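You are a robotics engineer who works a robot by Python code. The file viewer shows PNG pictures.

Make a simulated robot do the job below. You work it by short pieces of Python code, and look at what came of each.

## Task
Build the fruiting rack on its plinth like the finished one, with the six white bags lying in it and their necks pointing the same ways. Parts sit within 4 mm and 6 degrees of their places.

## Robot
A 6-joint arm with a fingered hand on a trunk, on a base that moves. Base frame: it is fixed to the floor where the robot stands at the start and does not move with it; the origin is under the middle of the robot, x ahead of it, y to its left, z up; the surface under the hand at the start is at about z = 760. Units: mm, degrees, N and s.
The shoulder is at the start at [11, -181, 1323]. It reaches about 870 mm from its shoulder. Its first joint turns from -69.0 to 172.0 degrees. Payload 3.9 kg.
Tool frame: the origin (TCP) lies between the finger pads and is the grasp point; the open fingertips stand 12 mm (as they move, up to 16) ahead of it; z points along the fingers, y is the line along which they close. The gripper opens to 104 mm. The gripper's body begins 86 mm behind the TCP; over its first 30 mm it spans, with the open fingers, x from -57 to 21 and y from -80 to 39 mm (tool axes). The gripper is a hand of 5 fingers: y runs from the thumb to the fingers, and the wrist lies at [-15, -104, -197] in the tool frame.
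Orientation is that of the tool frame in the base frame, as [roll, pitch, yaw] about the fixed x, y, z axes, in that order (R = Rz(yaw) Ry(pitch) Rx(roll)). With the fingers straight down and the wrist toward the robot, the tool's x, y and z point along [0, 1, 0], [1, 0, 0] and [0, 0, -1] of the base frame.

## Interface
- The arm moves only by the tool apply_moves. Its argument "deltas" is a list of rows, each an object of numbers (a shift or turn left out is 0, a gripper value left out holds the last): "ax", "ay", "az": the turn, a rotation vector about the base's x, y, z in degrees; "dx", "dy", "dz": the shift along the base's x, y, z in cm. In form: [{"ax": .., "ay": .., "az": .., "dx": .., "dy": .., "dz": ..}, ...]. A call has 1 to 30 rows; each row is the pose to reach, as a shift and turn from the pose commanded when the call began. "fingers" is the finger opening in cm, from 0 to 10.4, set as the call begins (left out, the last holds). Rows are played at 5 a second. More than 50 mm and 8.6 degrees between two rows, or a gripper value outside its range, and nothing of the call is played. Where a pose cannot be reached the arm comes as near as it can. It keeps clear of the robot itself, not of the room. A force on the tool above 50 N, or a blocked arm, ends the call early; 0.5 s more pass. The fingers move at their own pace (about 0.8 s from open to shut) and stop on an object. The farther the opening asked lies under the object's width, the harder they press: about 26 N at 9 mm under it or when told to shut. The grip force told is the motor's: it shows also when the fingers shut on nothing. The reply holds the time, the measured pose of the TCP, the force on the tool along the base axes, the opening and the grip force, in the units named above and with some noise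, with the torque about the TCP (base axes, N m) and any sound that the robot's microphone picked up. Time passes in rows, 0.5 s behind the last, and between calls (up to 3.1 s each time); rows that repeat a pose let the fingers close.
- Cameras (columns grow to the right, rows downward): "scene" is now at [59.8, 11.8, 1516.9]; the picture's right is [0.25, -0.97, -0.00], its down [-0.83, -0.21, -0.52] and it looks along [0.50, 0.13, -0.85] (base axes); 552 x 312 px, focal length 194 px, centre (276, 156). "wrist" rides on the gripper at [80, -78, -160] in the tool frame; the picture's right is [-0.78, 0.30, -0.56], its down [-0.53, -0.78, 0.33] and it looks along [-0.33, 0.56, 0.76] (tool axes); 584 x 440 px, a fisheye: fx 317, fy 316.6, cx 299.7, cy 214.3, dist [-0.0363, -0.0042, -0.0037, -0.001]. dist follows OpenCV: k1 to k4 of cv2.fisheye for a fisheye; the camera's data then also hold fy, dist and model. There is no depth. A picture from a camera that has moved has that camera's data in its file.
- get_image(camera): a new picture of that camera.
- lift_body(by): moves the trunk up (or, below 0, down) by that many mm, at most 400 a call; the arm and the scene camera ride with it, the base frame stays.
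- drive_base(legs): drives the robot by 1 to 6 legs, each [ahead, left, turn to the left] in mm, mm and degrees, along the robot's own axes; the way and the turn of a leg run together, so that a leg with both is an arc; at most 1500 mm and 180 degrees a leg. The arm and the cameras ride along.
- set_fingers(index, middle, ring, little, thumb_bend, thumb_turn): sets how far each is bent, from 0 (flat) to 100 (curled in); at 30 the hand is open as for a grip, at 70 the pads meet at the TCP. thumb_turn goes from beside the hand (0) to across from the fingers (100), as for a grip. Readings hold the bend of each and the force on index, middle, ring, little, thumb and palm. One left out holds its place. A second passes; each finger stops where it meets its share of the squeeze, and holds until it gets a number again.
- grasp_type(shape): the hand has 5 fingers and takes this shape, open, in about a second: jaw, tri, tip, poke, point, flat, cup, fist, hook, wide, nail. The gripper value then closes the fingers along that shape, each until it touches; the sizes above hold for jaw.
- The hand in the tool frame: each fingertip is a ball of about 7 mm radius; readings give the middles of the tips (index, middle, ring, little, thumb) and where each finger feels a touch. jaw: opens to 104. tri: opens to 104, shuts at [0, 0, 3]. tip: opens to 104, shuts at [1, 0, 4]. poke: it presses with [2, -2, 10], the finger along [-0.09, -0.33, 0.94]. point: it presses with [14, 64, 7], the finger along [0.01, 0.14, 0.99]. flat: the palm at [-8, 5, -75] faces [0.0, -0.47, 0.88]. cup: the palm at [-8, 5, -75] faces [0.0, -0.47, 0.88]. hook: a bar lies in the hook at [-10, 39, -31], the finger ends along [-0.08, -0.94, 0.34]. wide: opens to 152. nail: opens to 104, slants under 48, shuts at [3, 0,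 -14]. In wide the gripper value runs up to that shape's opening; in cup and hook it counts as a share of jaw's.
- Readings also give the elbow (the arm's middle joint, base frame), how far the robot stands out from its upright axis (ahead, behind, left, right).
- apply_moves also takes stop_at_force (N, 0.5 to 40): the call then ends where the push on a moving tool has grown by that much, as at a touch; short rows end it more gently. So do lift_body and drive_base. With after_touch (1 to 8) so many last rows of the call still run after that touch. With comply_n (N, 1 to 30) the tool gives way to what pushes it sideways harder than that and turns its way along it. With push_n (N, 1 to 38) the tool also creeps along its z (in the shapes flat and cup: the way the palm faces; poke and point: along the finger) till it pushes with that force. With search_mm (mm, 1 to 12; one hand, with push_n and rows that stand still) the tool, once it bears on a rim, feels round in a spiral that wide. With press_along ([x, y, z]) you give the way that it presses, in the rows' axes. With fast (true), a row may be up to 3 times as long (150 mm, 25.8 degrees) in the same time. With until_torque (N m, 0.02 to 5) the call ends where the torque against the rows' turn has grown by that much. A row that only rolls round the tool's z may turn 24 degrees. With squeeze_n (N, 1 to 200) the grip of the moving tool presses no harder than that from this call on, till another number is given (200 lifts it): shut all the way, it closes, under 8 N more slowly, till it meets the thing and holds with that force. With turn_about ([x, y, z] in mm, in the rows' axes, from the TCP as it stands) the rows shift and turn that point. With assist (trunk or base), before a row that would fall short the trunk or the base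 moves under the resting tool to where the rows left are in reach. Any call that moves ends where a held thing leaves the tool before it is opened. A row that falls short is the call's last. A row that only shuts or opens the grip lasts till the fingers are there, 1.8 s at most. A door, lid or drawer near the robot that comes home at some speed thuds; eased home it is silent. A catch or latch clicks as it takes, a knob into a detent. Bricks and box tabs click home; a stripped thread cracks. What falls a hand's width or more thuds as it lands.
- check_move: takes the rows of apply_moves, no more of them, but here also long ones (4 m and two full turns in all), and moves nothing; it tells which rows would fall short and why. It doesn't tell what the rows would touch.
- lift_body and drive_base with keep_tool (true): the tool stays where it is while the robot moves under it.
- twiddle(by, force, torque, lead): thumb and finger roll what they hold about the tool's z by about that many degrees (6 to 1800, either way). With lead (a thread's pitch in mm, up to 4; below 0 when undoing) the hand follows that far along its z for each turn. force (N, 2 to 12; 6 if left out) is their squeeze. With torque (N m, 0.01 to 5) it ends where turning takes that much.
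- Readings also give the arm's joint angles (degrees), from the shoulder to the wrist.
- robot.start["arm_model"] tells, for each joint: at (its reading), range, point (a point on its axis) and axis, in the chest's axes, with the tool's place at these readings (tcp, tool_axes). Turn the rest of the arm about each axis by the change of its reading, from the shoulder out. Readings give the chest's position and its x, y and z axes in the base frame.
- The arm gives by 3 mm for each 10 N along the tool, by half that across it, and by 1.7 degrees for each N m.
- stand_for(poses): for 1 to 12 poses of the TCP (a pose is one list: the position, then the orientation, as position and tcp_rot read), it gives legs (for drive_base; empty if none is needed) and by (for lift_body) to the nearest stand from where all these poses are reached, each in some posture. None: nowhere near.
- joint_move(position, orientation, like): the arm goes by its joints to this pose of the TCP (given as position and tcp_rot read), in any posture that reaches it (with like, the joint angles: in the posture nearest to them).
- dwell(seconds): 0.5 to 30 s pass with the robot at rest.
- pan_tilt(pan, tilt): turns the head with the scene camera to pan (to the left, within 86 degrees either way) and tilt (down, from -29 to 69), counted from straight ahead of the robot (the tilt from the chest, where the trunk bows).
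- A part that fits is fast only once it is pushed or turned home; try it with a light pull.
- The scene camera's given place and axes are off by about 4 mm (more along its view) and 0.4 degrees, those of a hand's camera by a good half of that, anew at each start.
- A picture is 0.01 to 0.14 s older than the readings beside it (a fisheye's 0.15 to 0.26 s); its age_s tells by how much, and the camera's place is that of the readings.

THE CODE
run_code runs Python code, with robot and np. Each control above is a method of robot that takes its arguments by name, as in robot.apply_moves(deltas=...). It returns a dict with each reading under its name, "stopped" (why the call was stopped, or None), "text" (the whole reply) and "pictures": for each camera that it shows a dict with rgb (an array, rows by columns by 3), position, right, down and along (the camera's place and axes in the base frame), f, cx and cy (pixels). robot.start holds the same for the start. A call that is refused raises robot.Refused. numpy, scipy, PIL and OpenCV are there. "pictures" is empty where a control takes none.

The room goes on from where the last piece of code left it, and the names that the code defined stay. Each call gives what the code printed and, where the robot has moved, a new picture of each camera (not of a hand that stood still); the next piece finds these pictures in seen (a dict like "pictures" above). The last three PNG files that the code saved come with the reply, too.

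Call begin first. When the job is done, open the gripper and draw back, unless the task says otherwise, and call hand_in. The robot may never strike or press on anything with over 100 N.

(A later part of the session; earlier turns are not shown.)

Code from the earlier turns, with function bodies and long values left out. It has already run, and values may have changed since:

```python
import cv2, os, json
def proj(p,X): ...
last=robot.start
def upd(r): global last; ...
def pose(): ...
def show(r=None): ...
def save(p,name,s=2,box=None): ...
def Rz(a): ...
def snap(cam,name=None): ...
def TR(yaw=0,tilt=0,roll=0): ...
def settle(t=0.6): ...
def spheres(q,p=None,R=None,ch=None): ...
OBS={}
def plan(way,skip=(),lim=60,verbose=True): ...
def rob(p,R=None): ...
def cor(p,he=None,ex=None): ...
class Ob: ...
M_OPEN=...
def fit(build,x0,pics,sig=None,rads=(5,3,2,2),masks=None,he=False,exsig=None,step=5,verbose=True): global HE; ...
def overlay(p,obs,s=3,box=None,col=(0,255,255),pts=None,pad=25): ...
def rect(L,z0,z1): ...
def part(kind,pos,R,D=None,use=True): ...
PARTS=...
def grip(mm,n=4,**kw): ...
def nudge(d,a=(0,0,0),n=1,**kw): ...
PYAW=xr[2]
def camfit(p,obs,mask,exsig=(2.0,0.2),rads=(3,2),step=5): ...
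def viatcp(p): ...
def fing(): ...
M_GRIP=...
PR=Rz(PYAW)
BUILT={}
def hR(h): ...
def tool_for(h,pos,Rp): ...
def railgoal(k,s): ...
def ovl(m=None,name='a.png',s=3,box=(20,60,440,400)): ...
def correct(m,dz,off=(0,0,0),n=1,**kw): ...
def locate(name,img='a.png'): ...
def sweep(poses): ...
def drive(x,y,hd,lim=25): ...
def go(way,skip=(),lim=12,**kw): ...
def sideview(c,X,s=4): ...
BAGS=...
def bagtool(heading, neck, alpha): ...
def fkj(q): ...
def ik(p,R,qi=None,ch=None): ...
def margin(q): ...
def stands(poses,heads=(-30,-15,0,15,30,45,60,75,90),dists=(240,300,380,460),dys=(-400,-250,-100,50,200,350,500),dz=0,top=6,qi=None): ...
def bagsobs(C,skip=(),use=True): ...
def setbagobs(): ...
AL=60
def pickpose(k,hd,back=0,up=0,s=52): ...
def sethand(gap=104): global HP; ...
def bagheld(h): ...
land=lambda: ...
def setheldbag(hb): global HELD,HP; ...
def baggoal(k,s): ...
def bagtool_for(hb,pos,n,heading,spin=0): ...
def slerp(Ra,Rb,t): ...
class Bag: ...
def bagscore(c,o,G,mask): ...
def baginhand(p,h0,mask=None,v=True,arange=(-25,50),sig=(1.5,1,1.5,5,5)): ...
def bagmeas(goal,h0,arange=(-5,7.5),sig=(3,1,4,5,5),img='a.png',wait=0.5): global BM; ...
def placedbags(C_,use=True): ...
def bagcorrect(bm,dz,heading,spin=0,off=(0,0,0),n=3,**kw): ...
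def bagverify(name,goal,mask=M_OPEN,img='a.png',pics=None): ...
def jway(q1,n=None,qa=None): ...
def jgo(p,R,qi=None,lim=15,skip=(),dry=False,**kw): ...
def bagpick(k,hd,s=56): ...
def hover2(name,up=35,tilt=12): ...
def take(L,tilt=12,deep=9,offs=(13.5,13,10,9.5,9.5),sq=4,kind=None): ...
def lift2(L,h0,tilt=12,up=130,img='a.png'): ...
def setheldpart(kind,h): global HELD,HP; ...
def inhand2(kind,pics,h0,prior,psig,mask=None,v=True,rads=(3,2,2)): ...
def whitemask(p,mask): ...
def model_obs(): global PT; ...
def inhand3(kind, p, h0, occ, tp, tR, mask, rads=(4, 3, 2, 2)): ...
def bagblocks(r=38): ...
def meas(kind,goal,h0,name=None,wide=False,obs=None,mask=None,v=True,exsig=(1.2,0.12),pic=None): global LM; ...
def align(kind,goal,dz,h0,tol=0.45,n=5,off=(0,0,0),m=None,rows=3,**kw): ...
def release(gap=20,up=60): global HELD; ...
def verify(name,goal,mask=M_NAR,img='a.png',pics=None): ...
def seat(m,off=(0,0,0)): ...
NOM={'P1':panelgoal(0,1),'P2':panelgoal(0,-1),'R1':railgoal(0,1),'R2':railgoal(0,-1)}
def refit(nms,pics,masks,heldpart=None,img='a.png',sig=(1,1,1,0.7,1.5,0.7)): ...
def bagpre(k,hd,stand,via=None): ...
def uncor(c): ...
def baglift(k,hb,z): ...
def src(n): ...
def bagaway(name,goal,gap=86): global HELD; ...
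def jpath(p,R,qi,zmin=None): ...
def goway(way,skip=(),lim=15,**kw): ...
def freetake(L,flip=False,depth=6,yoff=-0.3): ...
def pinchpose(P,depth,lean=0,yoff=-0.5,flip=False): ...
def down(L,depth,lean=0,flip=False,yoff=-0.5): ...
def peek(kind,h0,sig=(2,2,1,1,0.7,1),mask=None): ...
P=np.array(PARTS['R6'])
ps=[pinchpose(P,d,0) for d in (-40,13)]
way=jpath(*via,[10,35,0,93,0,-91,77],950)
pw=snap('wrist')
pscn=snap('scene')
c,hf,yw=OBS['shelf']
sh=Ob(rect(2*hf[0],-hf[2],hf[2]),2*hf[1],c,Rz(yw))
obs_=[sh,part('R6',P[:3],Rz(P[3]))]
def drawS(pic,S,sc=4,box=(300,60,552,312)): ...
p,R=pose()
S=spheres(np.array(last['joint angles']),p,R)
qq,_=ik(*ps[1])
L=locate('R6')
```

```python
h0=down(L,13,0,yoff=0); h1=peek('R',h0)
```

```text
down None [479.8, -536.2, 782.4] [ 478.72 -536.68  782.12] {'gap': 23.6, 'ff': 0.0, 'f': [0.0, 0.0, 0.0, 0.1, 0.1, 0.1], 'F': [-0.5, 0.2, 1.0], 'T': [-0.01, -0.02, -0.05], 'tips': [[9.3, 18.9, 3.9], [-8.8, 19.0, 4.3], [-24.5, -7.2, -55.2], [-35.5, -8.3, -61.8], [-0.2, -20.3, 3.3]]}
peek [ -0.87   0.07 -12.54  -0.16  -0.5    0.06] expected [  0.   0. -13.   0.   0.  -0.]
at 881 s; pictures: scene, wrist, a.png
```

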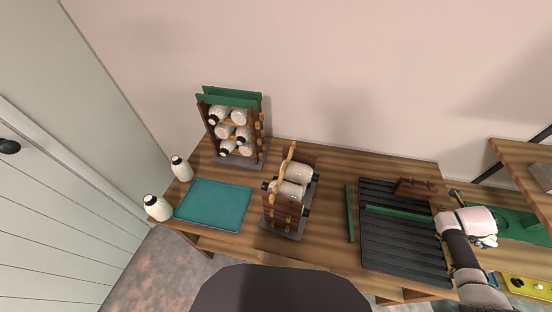

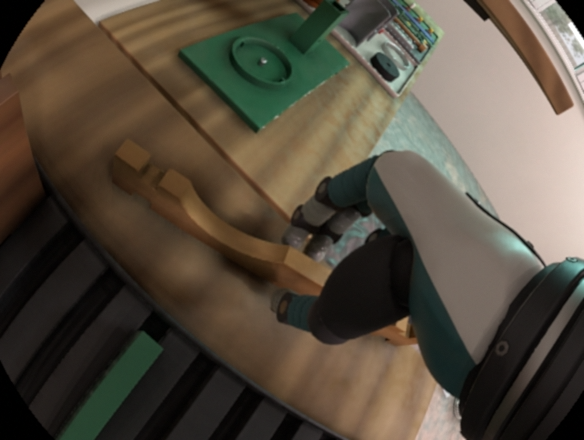

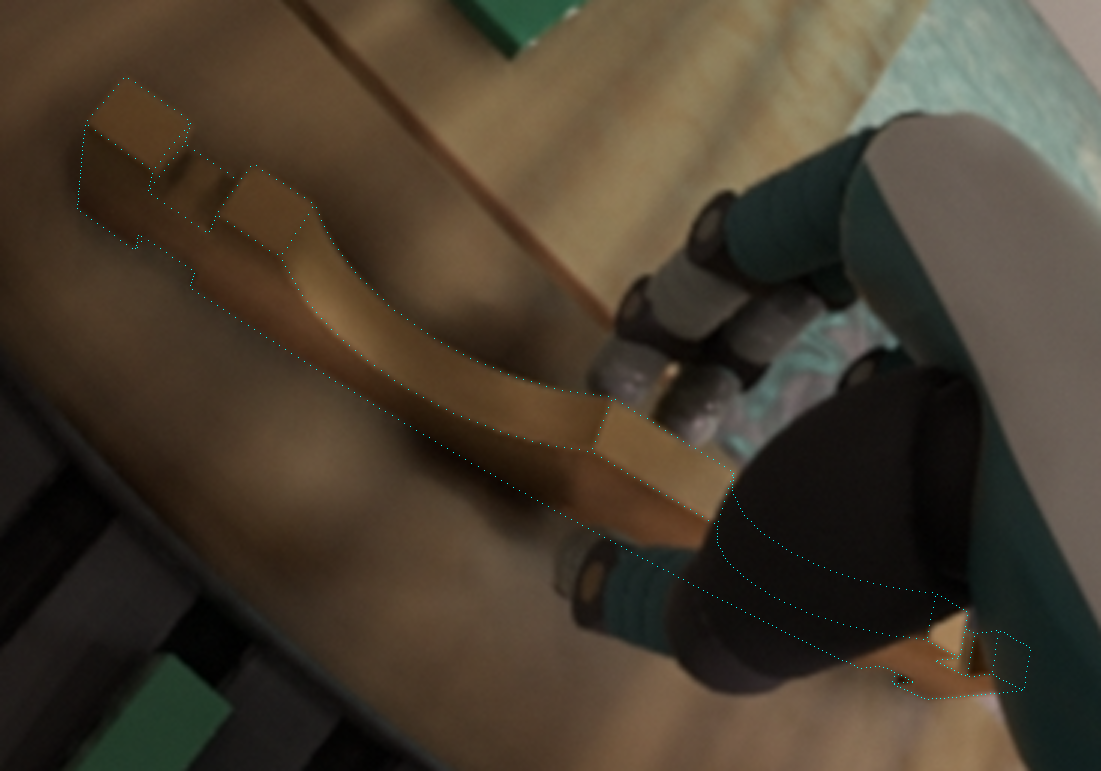

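```python
def close2(kind,h1):
    r=grip(17,4,squeeze_n=4)
    r=upd(robot.set_fingers(index=75,middle=75,thumb_bend=75)); print(r['bend'],fing(),r.get('touch'))
    h=peek(kind,h1,sig=(2,2,1,5,1.5,2),mask=M_GRIP); f=last['finger forces']; print(f)
    assert min(f[0],f[1])>0.8 and f[4]>2.2 and np.abs(h-h1)[:3].max()<4
    r=nudge((0,0,16),n=4,stop_at_force=4); print(r['stopped'],fing()); return peek(kind,h,sig=(2,2,1,5,1.5,2),mask=M_GRIP)
h=close2('R',h1)
```

```text
[67.0, 68.0, 95.0, 96.0, 67.0, 100.0] {'gap': 9.9, 'ff': 3.7, 'f': [1.9, 1.9, 0.0, 0.0, 3.9, 0.1], 'F': [-0.4, -0.5, 0.3], 'T': [-0.03, 0.0, 0.01], 'tips': [[7.1, 12.1, 2.9], [-10.5, 12.4, 1.4], [-26.0, -6.7, -54.5], [-35.5, -8.3, -61.8], [0.2, -12.0, 3.1]]} [[7.5, 7.1, 3.1], [-8.8, 5.6, 1.7], None, None, [-0.9, -5.6, 3.1]]
peek [ -1.25   0.86 -12.57  -0.26  -0.6    2.77] expected [ -0.87   0.07 -12.54  -0.16  -0.5    0.06]
[1.9, 1.8, 0.0, 0.1, 3.8, 0.0]
None {'gap': 9.8, 'ff': 4.1, 'f': [2.0, 1.8, 0.0, 0.1, 3.8, 0.1], 'F': [0.6, -0.5, -0.5], 'T': [0.03, 0.03, -0.01], 'tips': [[7.1, 12.1, 2.9], [-10.5, 12.4, 1.4], [-26.0, -6.7, -54.5], [-35.5, -8.3, -61.8], [0.2, -12.0, 3.1]]}
peek [ -1.39   0.89 -12.59  -0.56  -0.47   2.74] expected [ -1.25   0.86 -12.57  -0.26  -0.6    2.77]
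at 886 s; pictures: scene, wrist, a.png
```

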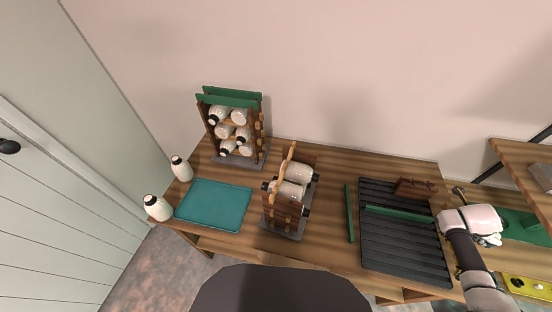

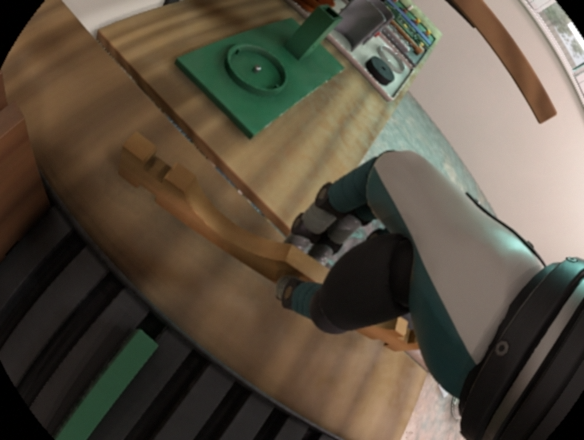

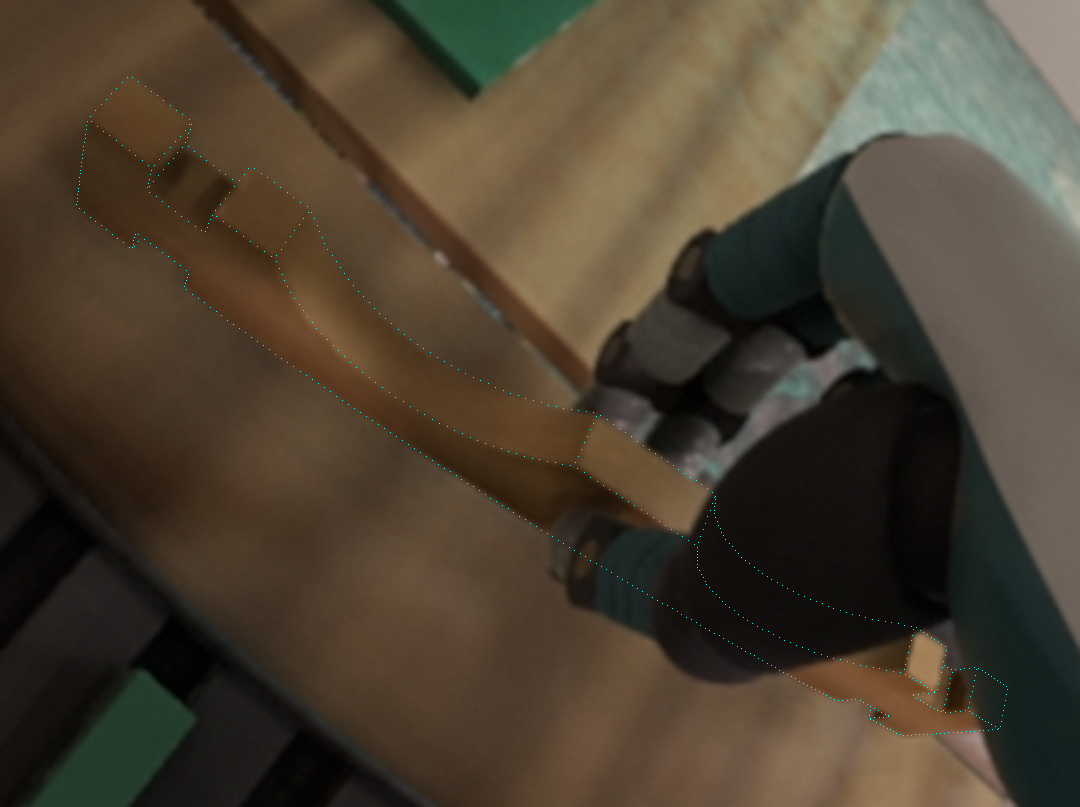

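```python
del PARTS['R6']; sethand(12); setheldpart('R',h); HPR=h.copy()
p,R=pose()
go([([468,-533,845],R),([435,-500,900],R),([425,-430,955],R)],skip=('table',),lim=15,step=22)
goal=railgoal(2,-1)
ps2=[tool_for(h,goal[0]+[0,0,dz],goal[1]) for dz in (70,0)]
res=stands(ps2,heads=(45,52,60,68,75),dists=(300,380,460),dys=(-300,-200,-100,0,100),top=6)
way=jpath(*rob((480,-380,1100),TR(10,0)),[15,50,0,118,40,-90,10],955); goway(way); h=peek('R',h,sig=(2,2,1,5,1.5,2),mask=M_GRIP)
```

```text
plan [ 425 -430  955] q [-12.  53.   0. 113.  14. -99.  99.] ikerr 0 {'shelf': (28, 13), 'panels': (43, 28), 'P4': (46, 28)} every row is in reach
  50 (-229, -241, 75) [[7, 75, 94, 86, -63, -16], [6, 66, 90, 79, -62, -20]]
  49 (-269, 59, 52) [[-1, 87, 89, 114, -63, -49], [2, 74, 87, 102, -66, -50]]
  35 (-188, 59, 45) [[-2, 86, 109, 106, -59, -36], [-1, 70, 106, 93, -64, -38]]
  31 (-161, -141, 60) [[12, 61, 113, 76, -76, -11], [7, 54, 109, 69, -73, -17]]
  31 (-283, 159, 45) [[17, 73, 79, 102, -84, -57], [14, 67, 75, 97, -81, -62]]
  31 (-175, -41, 52) [[6, 73, 113, 89, -67, -20], [2, 62, 110, 80, -68, -25]]
q1 [ 20.  50.   0. 115.  52. -88.  11.] [[441.0, -400.0, 966.0], [471.0, -347.0, 997.0], [499.0, -299.0, 1042.0], [524.0, -254.0, 1100.0]]
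plan [ 524. -254. 1100.] q [ 20.  50.   0. 115.  52. -88.  11.] ikerr 0 {} every row is in reach
peek [ -1.08   1.15 -12.29  -0.1   -0.62   3.07] expected [ -1.39   0.89 -12.59  -0.56  -0.47   2.74]
at 896 s; pictures: scene, wrist, a.png
```

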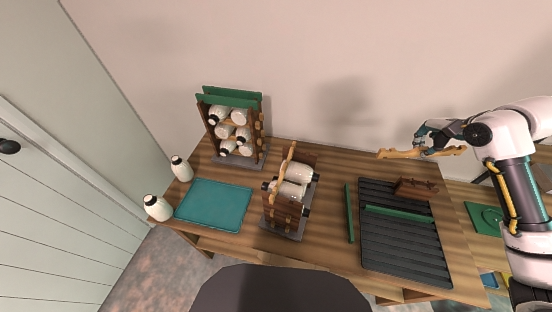

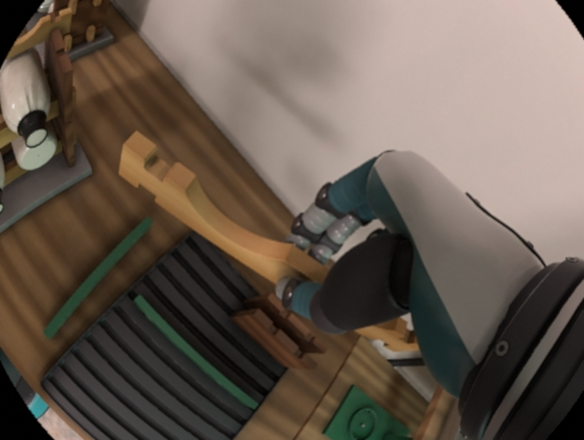

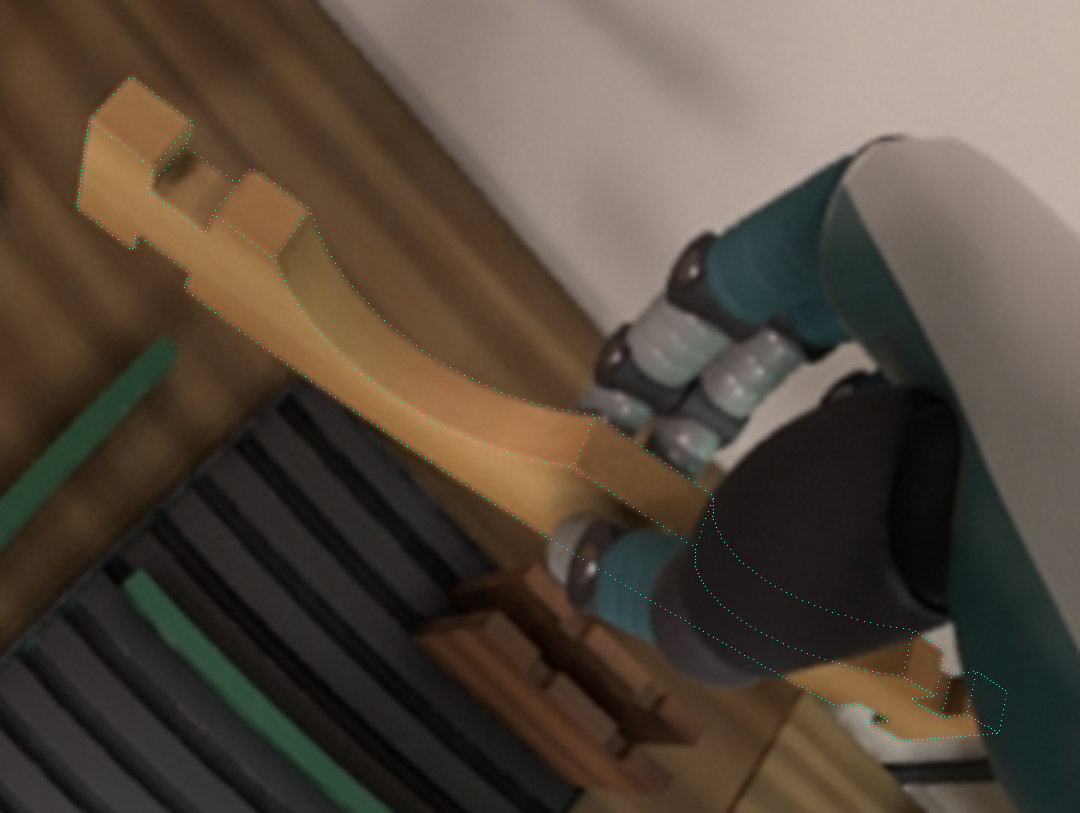

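```python
HPR=h.copy()
drive(-250,-60,60)
go(tool_for(h,goal[0]+[0,0,70],goal[1]))
m=meas('R',goal,h); ovl(); show()
```

```text
drive clearance [57, 10]
base [-250.5  -63.6   60.1]
plan [ 389.   59. 1074.] q [-11.  96.   0.  96. 118. -47. -39.] ikerr 1 {'builtP1': (52, 22), 'builtR2': (34, 20)} would fall short: row 3, 4 (row 3: the arm can't take that pose from this posture; short by 13.0 mm and 2.0 degrees; another posture of the arm reaches the last pose; with assist the robot looks for a place from which the rows are in reach)
Traceback (most recent call last):
  File "code164", line 3, in <module>
    go(tool_for(h,goal[0]+[0,0,70],goal[1]))
    ~~^^^^^^^^^^^^^^^^^^^^^^^^^^^^^^^^^^^^^^
  File "code58", line 29, in go
    w,em,t=plan(way,skip=skip); assert min(v[0] for v in w.values())>lim and t.startswith('every'),'no go'
                                       ^^^^^^^^^^^^^^^^^^^^^^^^^^^^^^^^^^^^^^^^^^^^^^^^^^^^^^^^^^^
AssertionError: no go
at 900 s; pictures: scene, wrist
```

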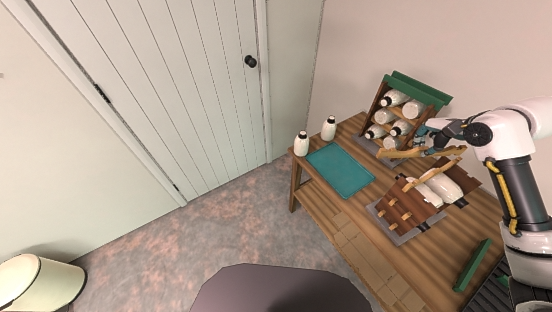

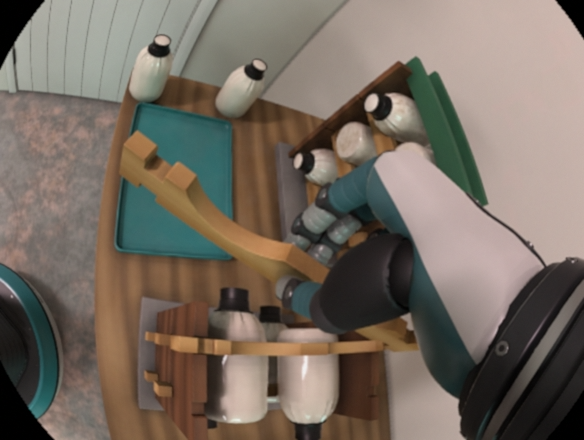

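```python
drive(-222,-250,72)
go(tool_for(h,goal[0]+[0,0,70],goal[1]))
m=meas('R',goal,h); ovl(); show()
```

```text
drive clearance [58, 59]
base [-221.4 -252.6   72.3]
plan [ 389.   59. 1074.] q [ 22.  60.   0.  92.  73. -78. -18.] ikerr 0 {'builtP1': (52, 22), 'builtR2': (34, 20)} every row is in reach
h [ -1.45   1.12 -12.26  -0.61  -0.66   3.21] | err ends [ 0.57 -0.11 69.58] [ 0.57 -0.85 69.71] rot [ 0.31 -0.04 -0.21] F [-0.3, -0.2, -0.1] cam shift [-0.72 -1.36 -0.1 ]
t 906.2 pos [390.3, 59.6, 1073.3] rot [-179.8, -0.7, -176.2] F [-0.3, -0.2, -0.1] T [0.0, -0.02, 0.02] gap 10.0 ff 3.5 [1.9, 1.8, 0.0, 0.1, 3.6, 0.0] stop None
   q [21.8, 59.8, 0.0, 93.3, 72.4, -78.3, -17.1] elbow [250.0, -300.4, 1179.6] base [-221.4, -252.6, 72.3] trunk [-425.0, 32.0]
at 906 s; pictures: scene, wrist, a.png
```

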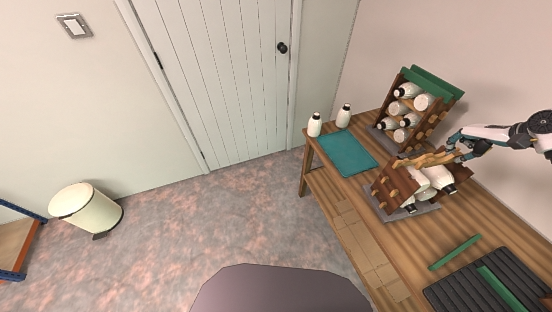

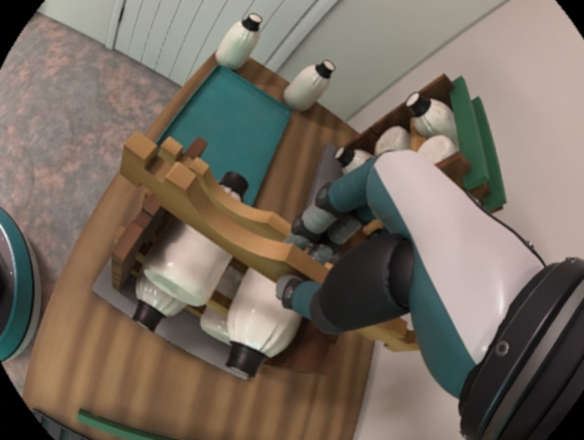

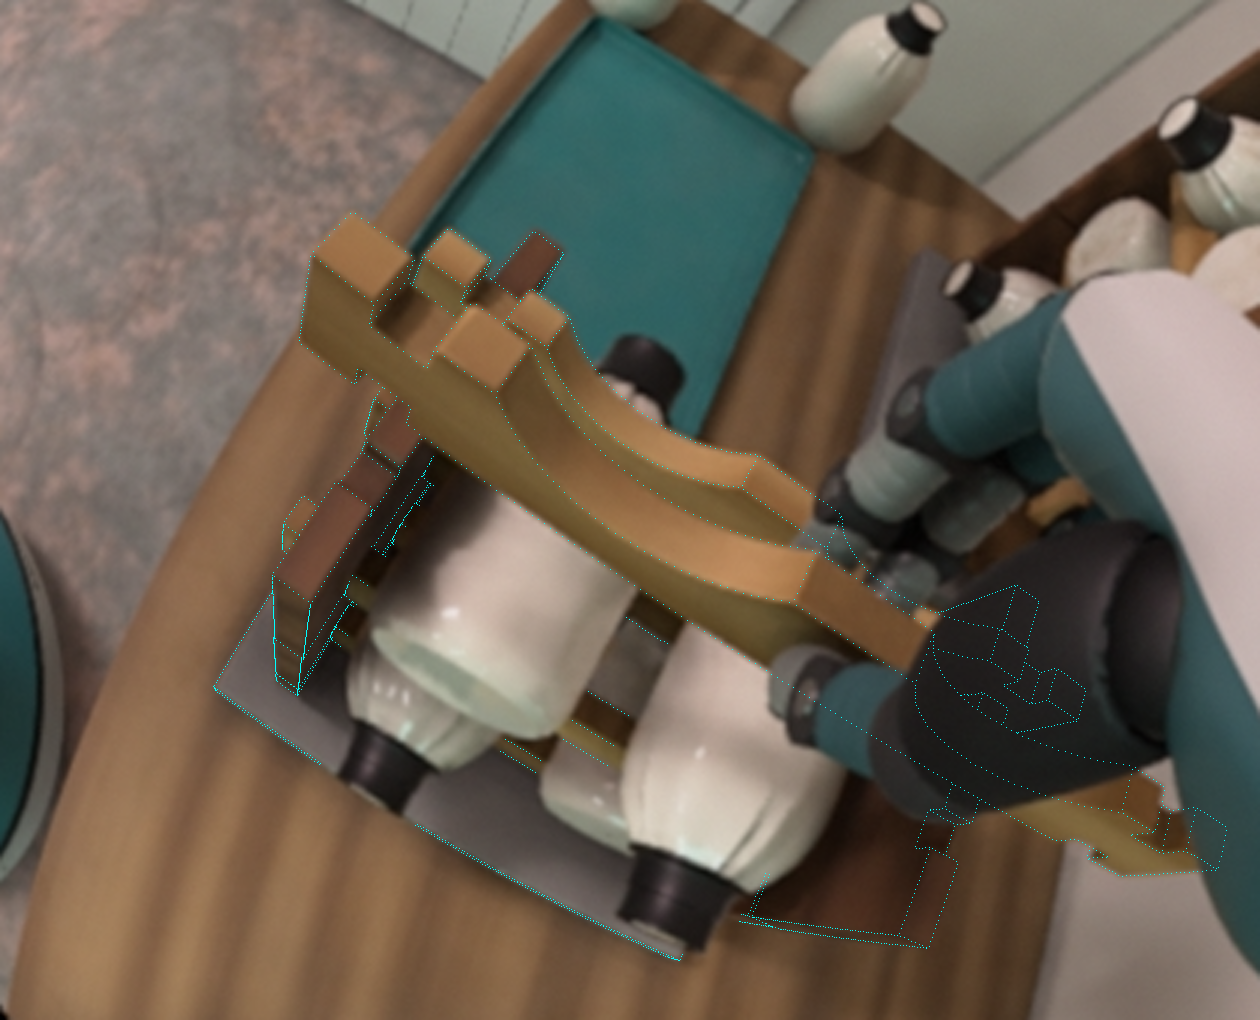

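```python
OFF2=(0.8,-0.1,0)
correct(m,22,OFF2,n=4,stop_at_force=3); m=align('R',goal,21,m['h'],tol=0.8,n=3,off=OFF2); m=seat(m,OFF2); ovl()
```

```text
h [ -1.44   1.02 -12.45  -0.54  -0.65   3.23] | err ends [ 0.95  0.04 21.63] [ 0.95 -0.95 21.73] rot [ 0.23 -0.03 -0.28] F [1.1, 0.0, -0.4] cam shift [-0.75 -1.29 -0.87]
h [ -1.47   1.2  -12.07  -0.45  -0.62   3.26] | err ends [ 0.45 -0.43 20.87] [ 0.44  0.22 20.18] rot [-0.39  0.2   0.19] F [-0.1, -0.3, 0.6] cam shift [ 0.42 -1.42 -2.02]
drop: free []
h [ -1.48   1.12 -12.32  -0.34  -0.62   3.04] | err ends [ 0.39 -0.41 11.61] [ 0.38  1.13 11.06] rot [-0.01  0.16  0.44] F [-1.1, 0.2, -0.7] cam shift [ 0.22 -0.87 -0.87]
drop: stopped in row 6: the force on the tool  []
h [ -1.41   0.92 -12.49  -1.12  -0.65   2.93] | err ends [ 1.27 -0.15 -0.53] [ 1.27 -0.12  0.4 ] rot [ 0.65 -0.27  0.01] F [0.3, 0.0, -0.3] cam shift [ 1.02 -1.02 -0.96]
{'gap': 9.9, 'ff': 4.0, 'f': [2.0, 1.9, 0.0, 0.1, 3.7, 0.0], 'F': [0.3, 0.0, -0.3], 'T': [0.03, 0.01, -0.01], 'tips': [[7.1, 12.1, 2.9], [-11.7, 11.4, 1.4], [-26.0, -6.7, -54.5], [-35.5, -8.3, -61.8], [-0.3, -10.6, 2.9]]}
at 914 s; pictures: scene, wrist, a.png
```

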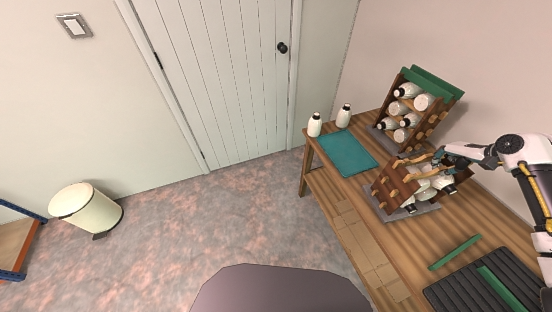

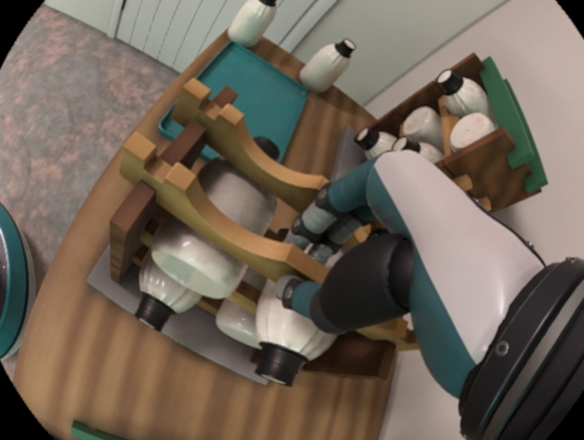

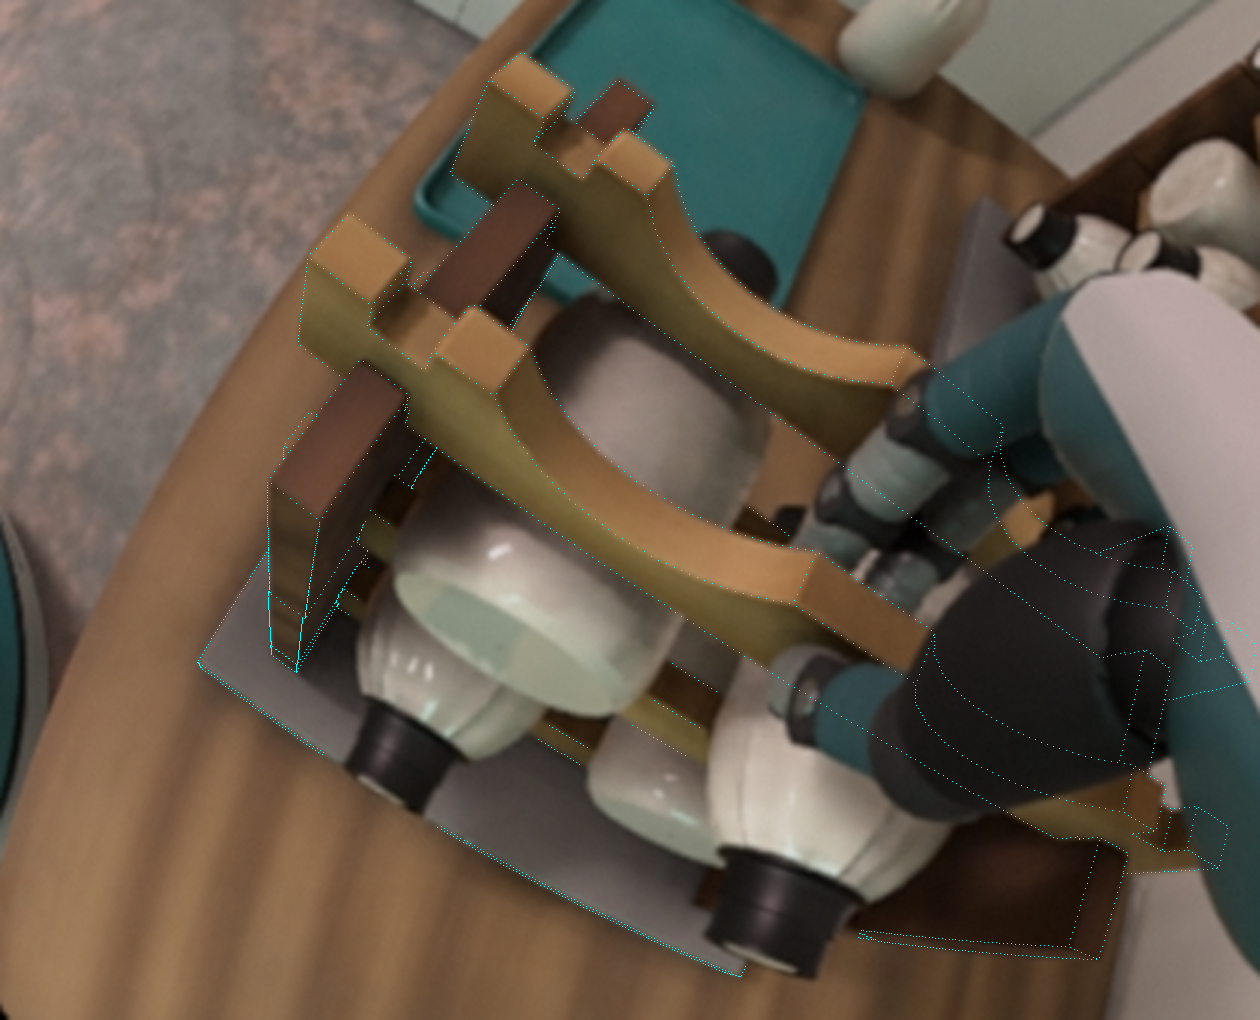

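```python
release(21,70); NOM['R6']=goal; BUILT['R6']=goal; x=verify('R6',goal)
BUILT['R6']=(goal[0]+PR@[1.0,0,0],goal[1])
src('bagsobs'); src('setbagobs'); print(AL); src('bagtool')
for k in 'EF':
  for hd in (-40,-25,-10,10):
    ps=[pickpose(k,hd,80,35,56),pickpose(k,hd,0,0,56)]; print(k,hd,np.round(ps[0][0]))
    stands(ps,heads=(0,15,30,45,60,75),dists=(240,300,380,460,540,600),dys=(-400,-300,-200,-100,0,80),top=2)
```

```text
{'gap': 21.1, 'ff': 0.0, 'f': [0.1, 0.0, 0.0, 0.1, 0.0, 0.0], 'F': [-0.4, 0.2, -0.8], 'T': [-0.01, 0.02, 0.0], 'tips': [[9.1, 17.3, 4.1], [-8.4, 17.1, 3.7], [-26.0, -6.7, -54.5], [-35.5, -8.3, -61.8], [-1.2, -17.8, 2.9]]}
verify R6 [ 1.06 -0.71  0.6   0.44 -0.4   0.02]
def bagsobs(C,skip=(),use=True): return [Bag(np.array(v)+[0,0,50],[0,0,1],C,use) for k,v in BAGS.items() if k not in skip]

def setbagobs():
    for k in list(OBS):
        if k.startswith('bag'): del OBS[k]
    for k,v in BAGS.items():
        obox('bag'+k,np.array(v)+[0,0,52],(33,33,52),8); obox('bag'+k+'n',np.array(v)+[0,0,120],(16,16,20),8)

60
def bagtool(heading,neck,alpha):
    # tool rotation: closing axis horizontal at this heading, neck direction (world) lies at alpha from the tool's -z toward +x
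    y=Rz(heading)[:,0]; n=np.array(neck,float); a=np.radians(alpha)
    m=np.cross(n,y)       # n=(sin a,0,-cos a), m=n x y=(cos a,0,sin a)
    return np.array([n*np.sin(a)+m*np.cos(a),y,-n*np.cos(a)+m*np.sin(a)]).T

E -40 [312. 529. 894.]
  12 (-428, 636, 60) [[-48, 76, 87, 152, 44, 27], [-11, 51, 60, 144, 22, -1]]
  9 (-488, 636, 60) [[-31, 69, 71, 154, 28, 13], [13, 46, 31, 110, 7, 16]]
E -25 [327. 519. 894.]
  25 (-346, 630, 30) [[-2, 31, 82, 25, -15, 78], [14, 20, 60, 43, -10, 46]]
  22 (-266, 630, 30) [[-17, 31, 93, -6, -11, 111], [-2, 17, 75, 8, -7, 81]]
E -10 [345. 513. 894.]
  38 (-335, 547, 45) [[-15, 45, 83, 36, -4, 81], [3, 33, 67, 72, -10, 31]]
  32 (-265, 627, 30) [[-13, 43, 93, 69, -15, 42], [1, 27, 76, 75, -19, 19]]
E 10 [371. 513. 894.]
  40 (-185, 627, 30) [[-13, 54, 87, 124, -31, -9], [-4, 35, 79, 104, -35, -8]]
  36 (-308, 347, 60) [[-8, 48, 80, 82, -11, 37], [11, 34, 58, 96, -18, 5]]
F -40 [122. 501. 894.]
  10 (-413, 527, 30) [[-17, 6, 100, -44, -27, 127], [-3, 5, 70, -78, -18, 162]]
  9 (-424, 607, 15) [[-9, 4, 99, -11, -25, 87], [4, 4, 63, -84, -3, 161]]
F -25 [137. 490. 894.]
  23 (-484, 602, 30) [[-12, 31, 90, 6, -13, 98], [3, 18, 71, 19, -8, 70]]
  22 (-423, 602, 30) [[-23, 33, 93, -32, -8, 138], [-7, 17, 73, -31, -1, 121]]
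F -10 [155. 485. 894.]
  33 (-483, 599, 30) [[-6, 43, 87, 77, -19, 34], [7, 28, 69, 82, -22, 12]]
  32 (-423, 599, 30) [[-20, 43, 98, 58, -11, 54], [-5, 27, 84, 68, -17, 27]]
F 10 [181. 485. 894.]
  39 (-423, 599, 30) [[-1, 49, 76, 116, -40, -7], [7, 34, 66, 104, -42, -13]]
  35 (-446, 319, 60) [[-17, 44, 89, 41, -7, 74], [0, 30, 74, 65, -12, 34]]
at 919 s; pictures: scene, wrist, a.png
```

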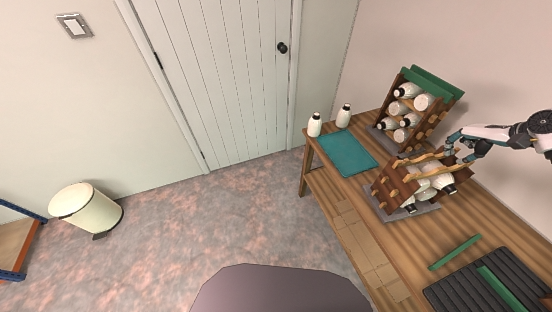

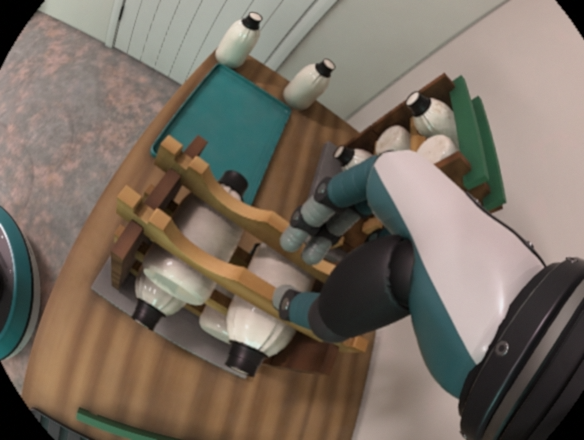

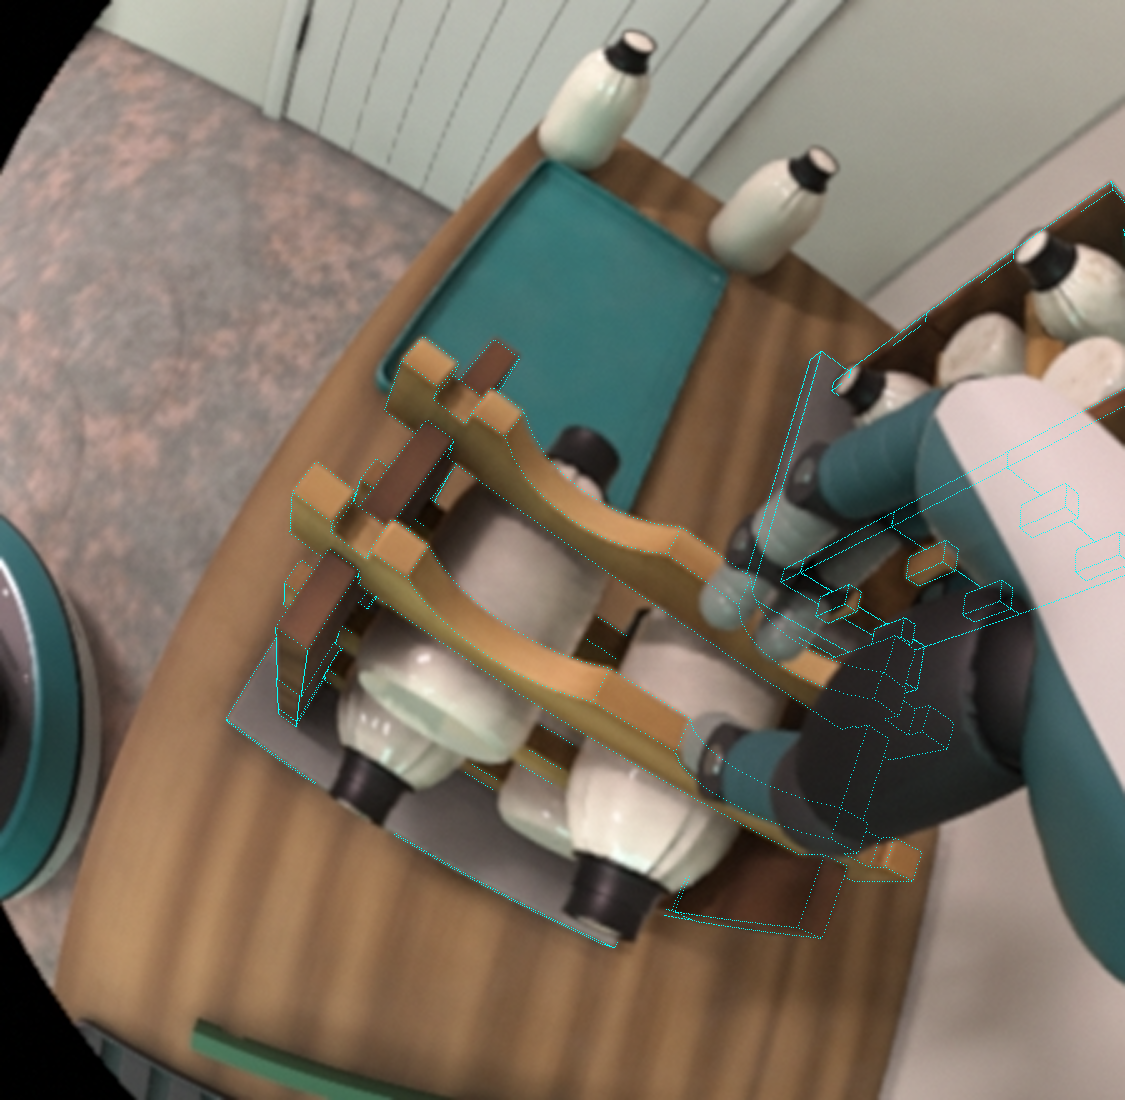

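```python
hb0=np.array([-6,1,3.5,60,0])
g=baggoal(2,1); print(g)
ps=[bagtool_for(hb0,g[0]+[0,0,dz],g[1],PYAW,0) for dz in (90,0)]
stands(ps,heads=(-10,0,10,20,30,40),dists=(240,300,380,460,540),dys=(200,300,400,500,560),top=5)
g=baggoal(2,-1); print(g)
ps=[bagtool_for(hb0,g[0]+[0,0,dz],g[1],180+PYAW,-13) for dz in (100,0)]
stands(ps,heads=(45,55,65,75,85),dists=(240,300,380,460),dys=(-400,-300,-200,-100,0,100),top=8,qi=[9,71,0,95,115,-82,-110])
go(rob((470,-380,1130),TR(10,10))); grip(104,3,squeeze_n=10); sethand(104)
drive(-420,600,30); show()
p,R=pickpose('F',10,80,35,56)
way=jpath(p+[-10,0,90],R,[-1,49,0,76,116,-40,-7],985); plan(way+[(p,R)])
```

```text
(array([ 437.66,   88.76, 1036.78]), array([-0.01,  1.  ,  0.  ]), 1)
  40 (-128, 656, 10) [[19, 62, 91, 31, -75, -2], [12, 56, 86, 25, -65, 0]]
  40 (-188, 656, 10) [[42, 45, 71, 16, -75, -19], [34, 43, 66, 15, -64, -15]]
  38 (-261, 596, 20) [[43, 48, 65, 13, -74, -13], [35, 46, 60, 12, -63, -9]]
  34 (-128, 656, 0) [[42, 35, 79, 12, -81, -22], [34, 33, 75, 11, -69, -19]]
  34 (-269, 656, 30) [[9, 78, 63, 45, -57, 1], [12, 68, 56, 36, -50, -1]]
(array([ 342.66,   87.55, 1036.78]), array([ 0.01, -1.  ,  0.  ]), -1)
  39 (-137, -319, 85) [[13, 81, 104, 107, -76, -94], [4, 73, 103, 98, -70, -99]]
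  33 (-151, -219, 75) [[5, 92, 111, 119, -67, -103], [-2, 78, 110, 104, -67, -104]]
  31 (-178, -19, 55) [[0, 101, 112, 133, -70, -125], [-3, 81, 112, 113, -74, -122]]
  25 (-57, -319, 85) [[13, 77, 119, 99, -74, -79], [2, 67, 117, 87, -70, -85]]
  22 (-218, -319, 85) [[26, 71, 86, 99, -93, -105], [16, 67, 84, 96, -84, -113]]
  21 (-232, -219, 75) [[24, 72, 93, 104, -94, -108], [13, 67, 91, 99, -85, -116]]
  20 (-191, 81, 45) [[15, 80, 109, 120, -95, -123], [5, 72, 107, 109, -90, -129]]
  16 (4, -319, 85) [[19, 62, 128, 88, -86, -67], [6, 53, 125, 75, -81, -76]]
plan [ 284.   80. 1130.] q [ -3.  83.   0. 123.  60. -49.  31.] ikerr 1 {} would fall short: row 4 (row 4: the arm can't take that pose from this posture; short by 9.0 mm and 2.0 degrees; the last pose is in reach with the trunk moved by -150.0 mm; with assist the robot looks for a place from which the rows are in reach)
Traceback (most recent call last):
  File "code168", line 8, in <module>
    go(rob((470,-380,1130),TR(10,10))); grip(104,3,squeeze_n=10); sethand(104)
    ~~^^^^^^^^^^^^^^^^^^^^^^^^^^^^^^^^
  File "code58", line 29, in go
    w,em,t=plan(way,skip=skip); assert min(v[0] for v in w.values())>lim and t.startswith('every'),'no go'
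                                       ^^^^^^^^^^^^^^^^^^^^^^^^^^^^^^^^^^^^^^^^^^^^^^^^^^^^^^^^^^^
AssertionError: no go
at 919 s; pictures: scene, wrist
```

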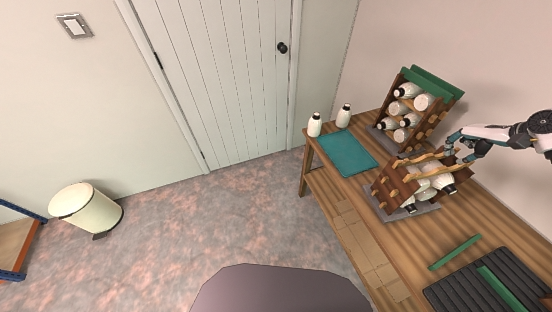

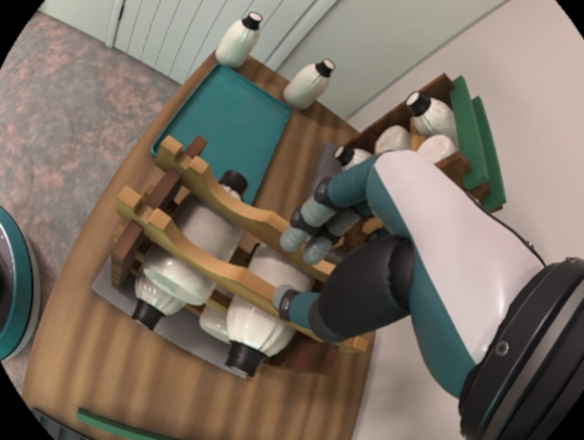

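```python
go(rob((540,-370,1125),TR(0,12))); grip(104,3,squeeze_n=10); sethand(104)
drive(-420,600,30); show()
p,R=pickpose('F',10,80,35,56)
way=jpath(p+[-10,0,90],R,[-1,49,0,76,116,-40,-7],985); plan(way+[(p,R)])
```

```text
plan [ 295.  149. 1125.] q [ 26.  36.   0. 112.  33. -85.  12.] ikerr 0 {'builtR2': (59, 4)} every row is in reach
drive clearance [89, 84]
base [-414.2  604.    30. ]
t 930.1 pos [242.6, 551.3, 1124.4] rot [168.0, -0.1, 119.7] F [-0.3, 0.1, -0.2] T [-0.01, -0.03, -0.01] gap 102.2 ff 0.0 [0.0, 0.1, 0.0, 0.0, 0.0, 0.1] stop None
   q [27.0, 35.0, 0.0, 111.6, 31.9, -85.8, 12.3] elbow [-90.4, 362.0, 1096.0] base [-414.2, 604.0, 30.0] trunk [-425.0, 32.0]
q1 [-16.  71.   0.  94. 136. -25.  -3.] [[227.0, 562.0, 1085.0], [187.0, 564.0, 1025.0], [158.0, 547.0, 999.0], [160.0, 511.0, 989.0]]
plan [181. 485. 894.] q [ -4.  51.   0.  78. 119. -38.  -8.] ikerr 0 {'bagF': (44, 1), 'bagFn': (57, 0)} every row is in reach
at 930 s; pictures: scene, wrist
```

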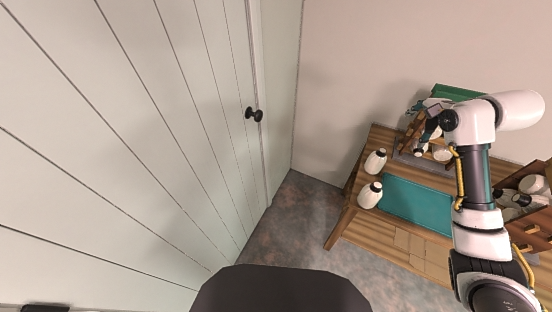

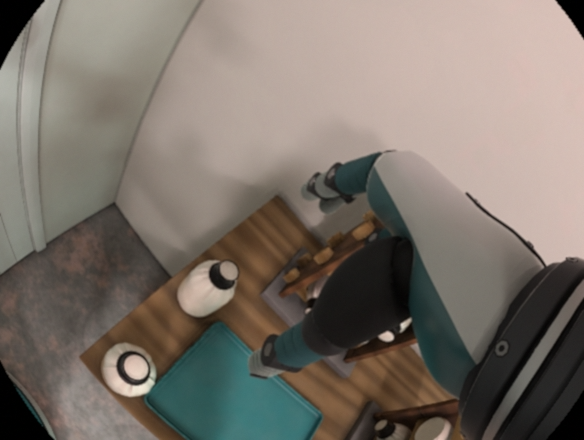

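```python
pb=snap('wrist'); c=camfit(viatcp(pb),model_obs(),M_OPEN,exsig=(1,0.1),step=8); pc=uncor(c)
for k in 'EF':
    bb=lambda x:[Bag(np.array(BAGS[k])+[x[0],x[1],50],[0,0,1],c['position'])]
    x,_=fit(bb,np.zeros(2),[pc],sig=[6,6],masks=[M_OPEN],rads=(9,7,4,3,2),step=2,verbose=False); print('bag',k,'shift',x)
    BAGS[k][0]+=x[0]; BAGS[k][1]+=x[1]
setbagobs(); save(overlay(c,bagsobs(c['position']),3,(50,220,320,440)),'b.png',1)
p,R=pickpose('F',10,80,35,56)
way=jpath(p+[-10,-10,90],R,[-1,49,0,76,116,-40,-7],985); goway(way)
bagpre('F',10,None)
```

```text
bag E shift [0.76 2.07]
bag F shift [ 5.3 -2.4]
q1 [-16.  72.   0.  91. 140. -27.  -7.] [[227.0, 561.0, 1083.0], [186.0, 560.0, 1020.0], [158.0, 540.0, 994.0], [163.0, 500.0, 987.0]]
plan [176. 472. 985.] q [-16.  72.   0.  92. 140. -27.  -7.] ikerr 0 {} every row is in reach
plan [186. 482. 894.] q [ -3.  51.   0.  77. 118. -39.  -7.] ikerr 0 {'bagF': (44, 1), 'bagFn': (57, 0)} every row is in reach
t 936.6 pos [187.2, 483.5, 892.9] rot [-179.7, -59.9, 99.9] F [-0.1, -0.7, 0.3] T [0.03, 0.0, 0.0] gap 102.2 ff 0.1 [0.0, 0.0, 0.0, 0.1, 0.0, 0.1] stop None
   q [-2.7, 50.3, 0.0, 77.8, 116.5, -39.0, -6.2] elbow [-169.4, 243.0, 1111.9] base [-414.2, 604.0, 30.0] trunk [-425.0, 32.0]
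bag F shift [-0.64 -0.06]
at 937 s; pictures: scene, wrist, b.png, a.png
```

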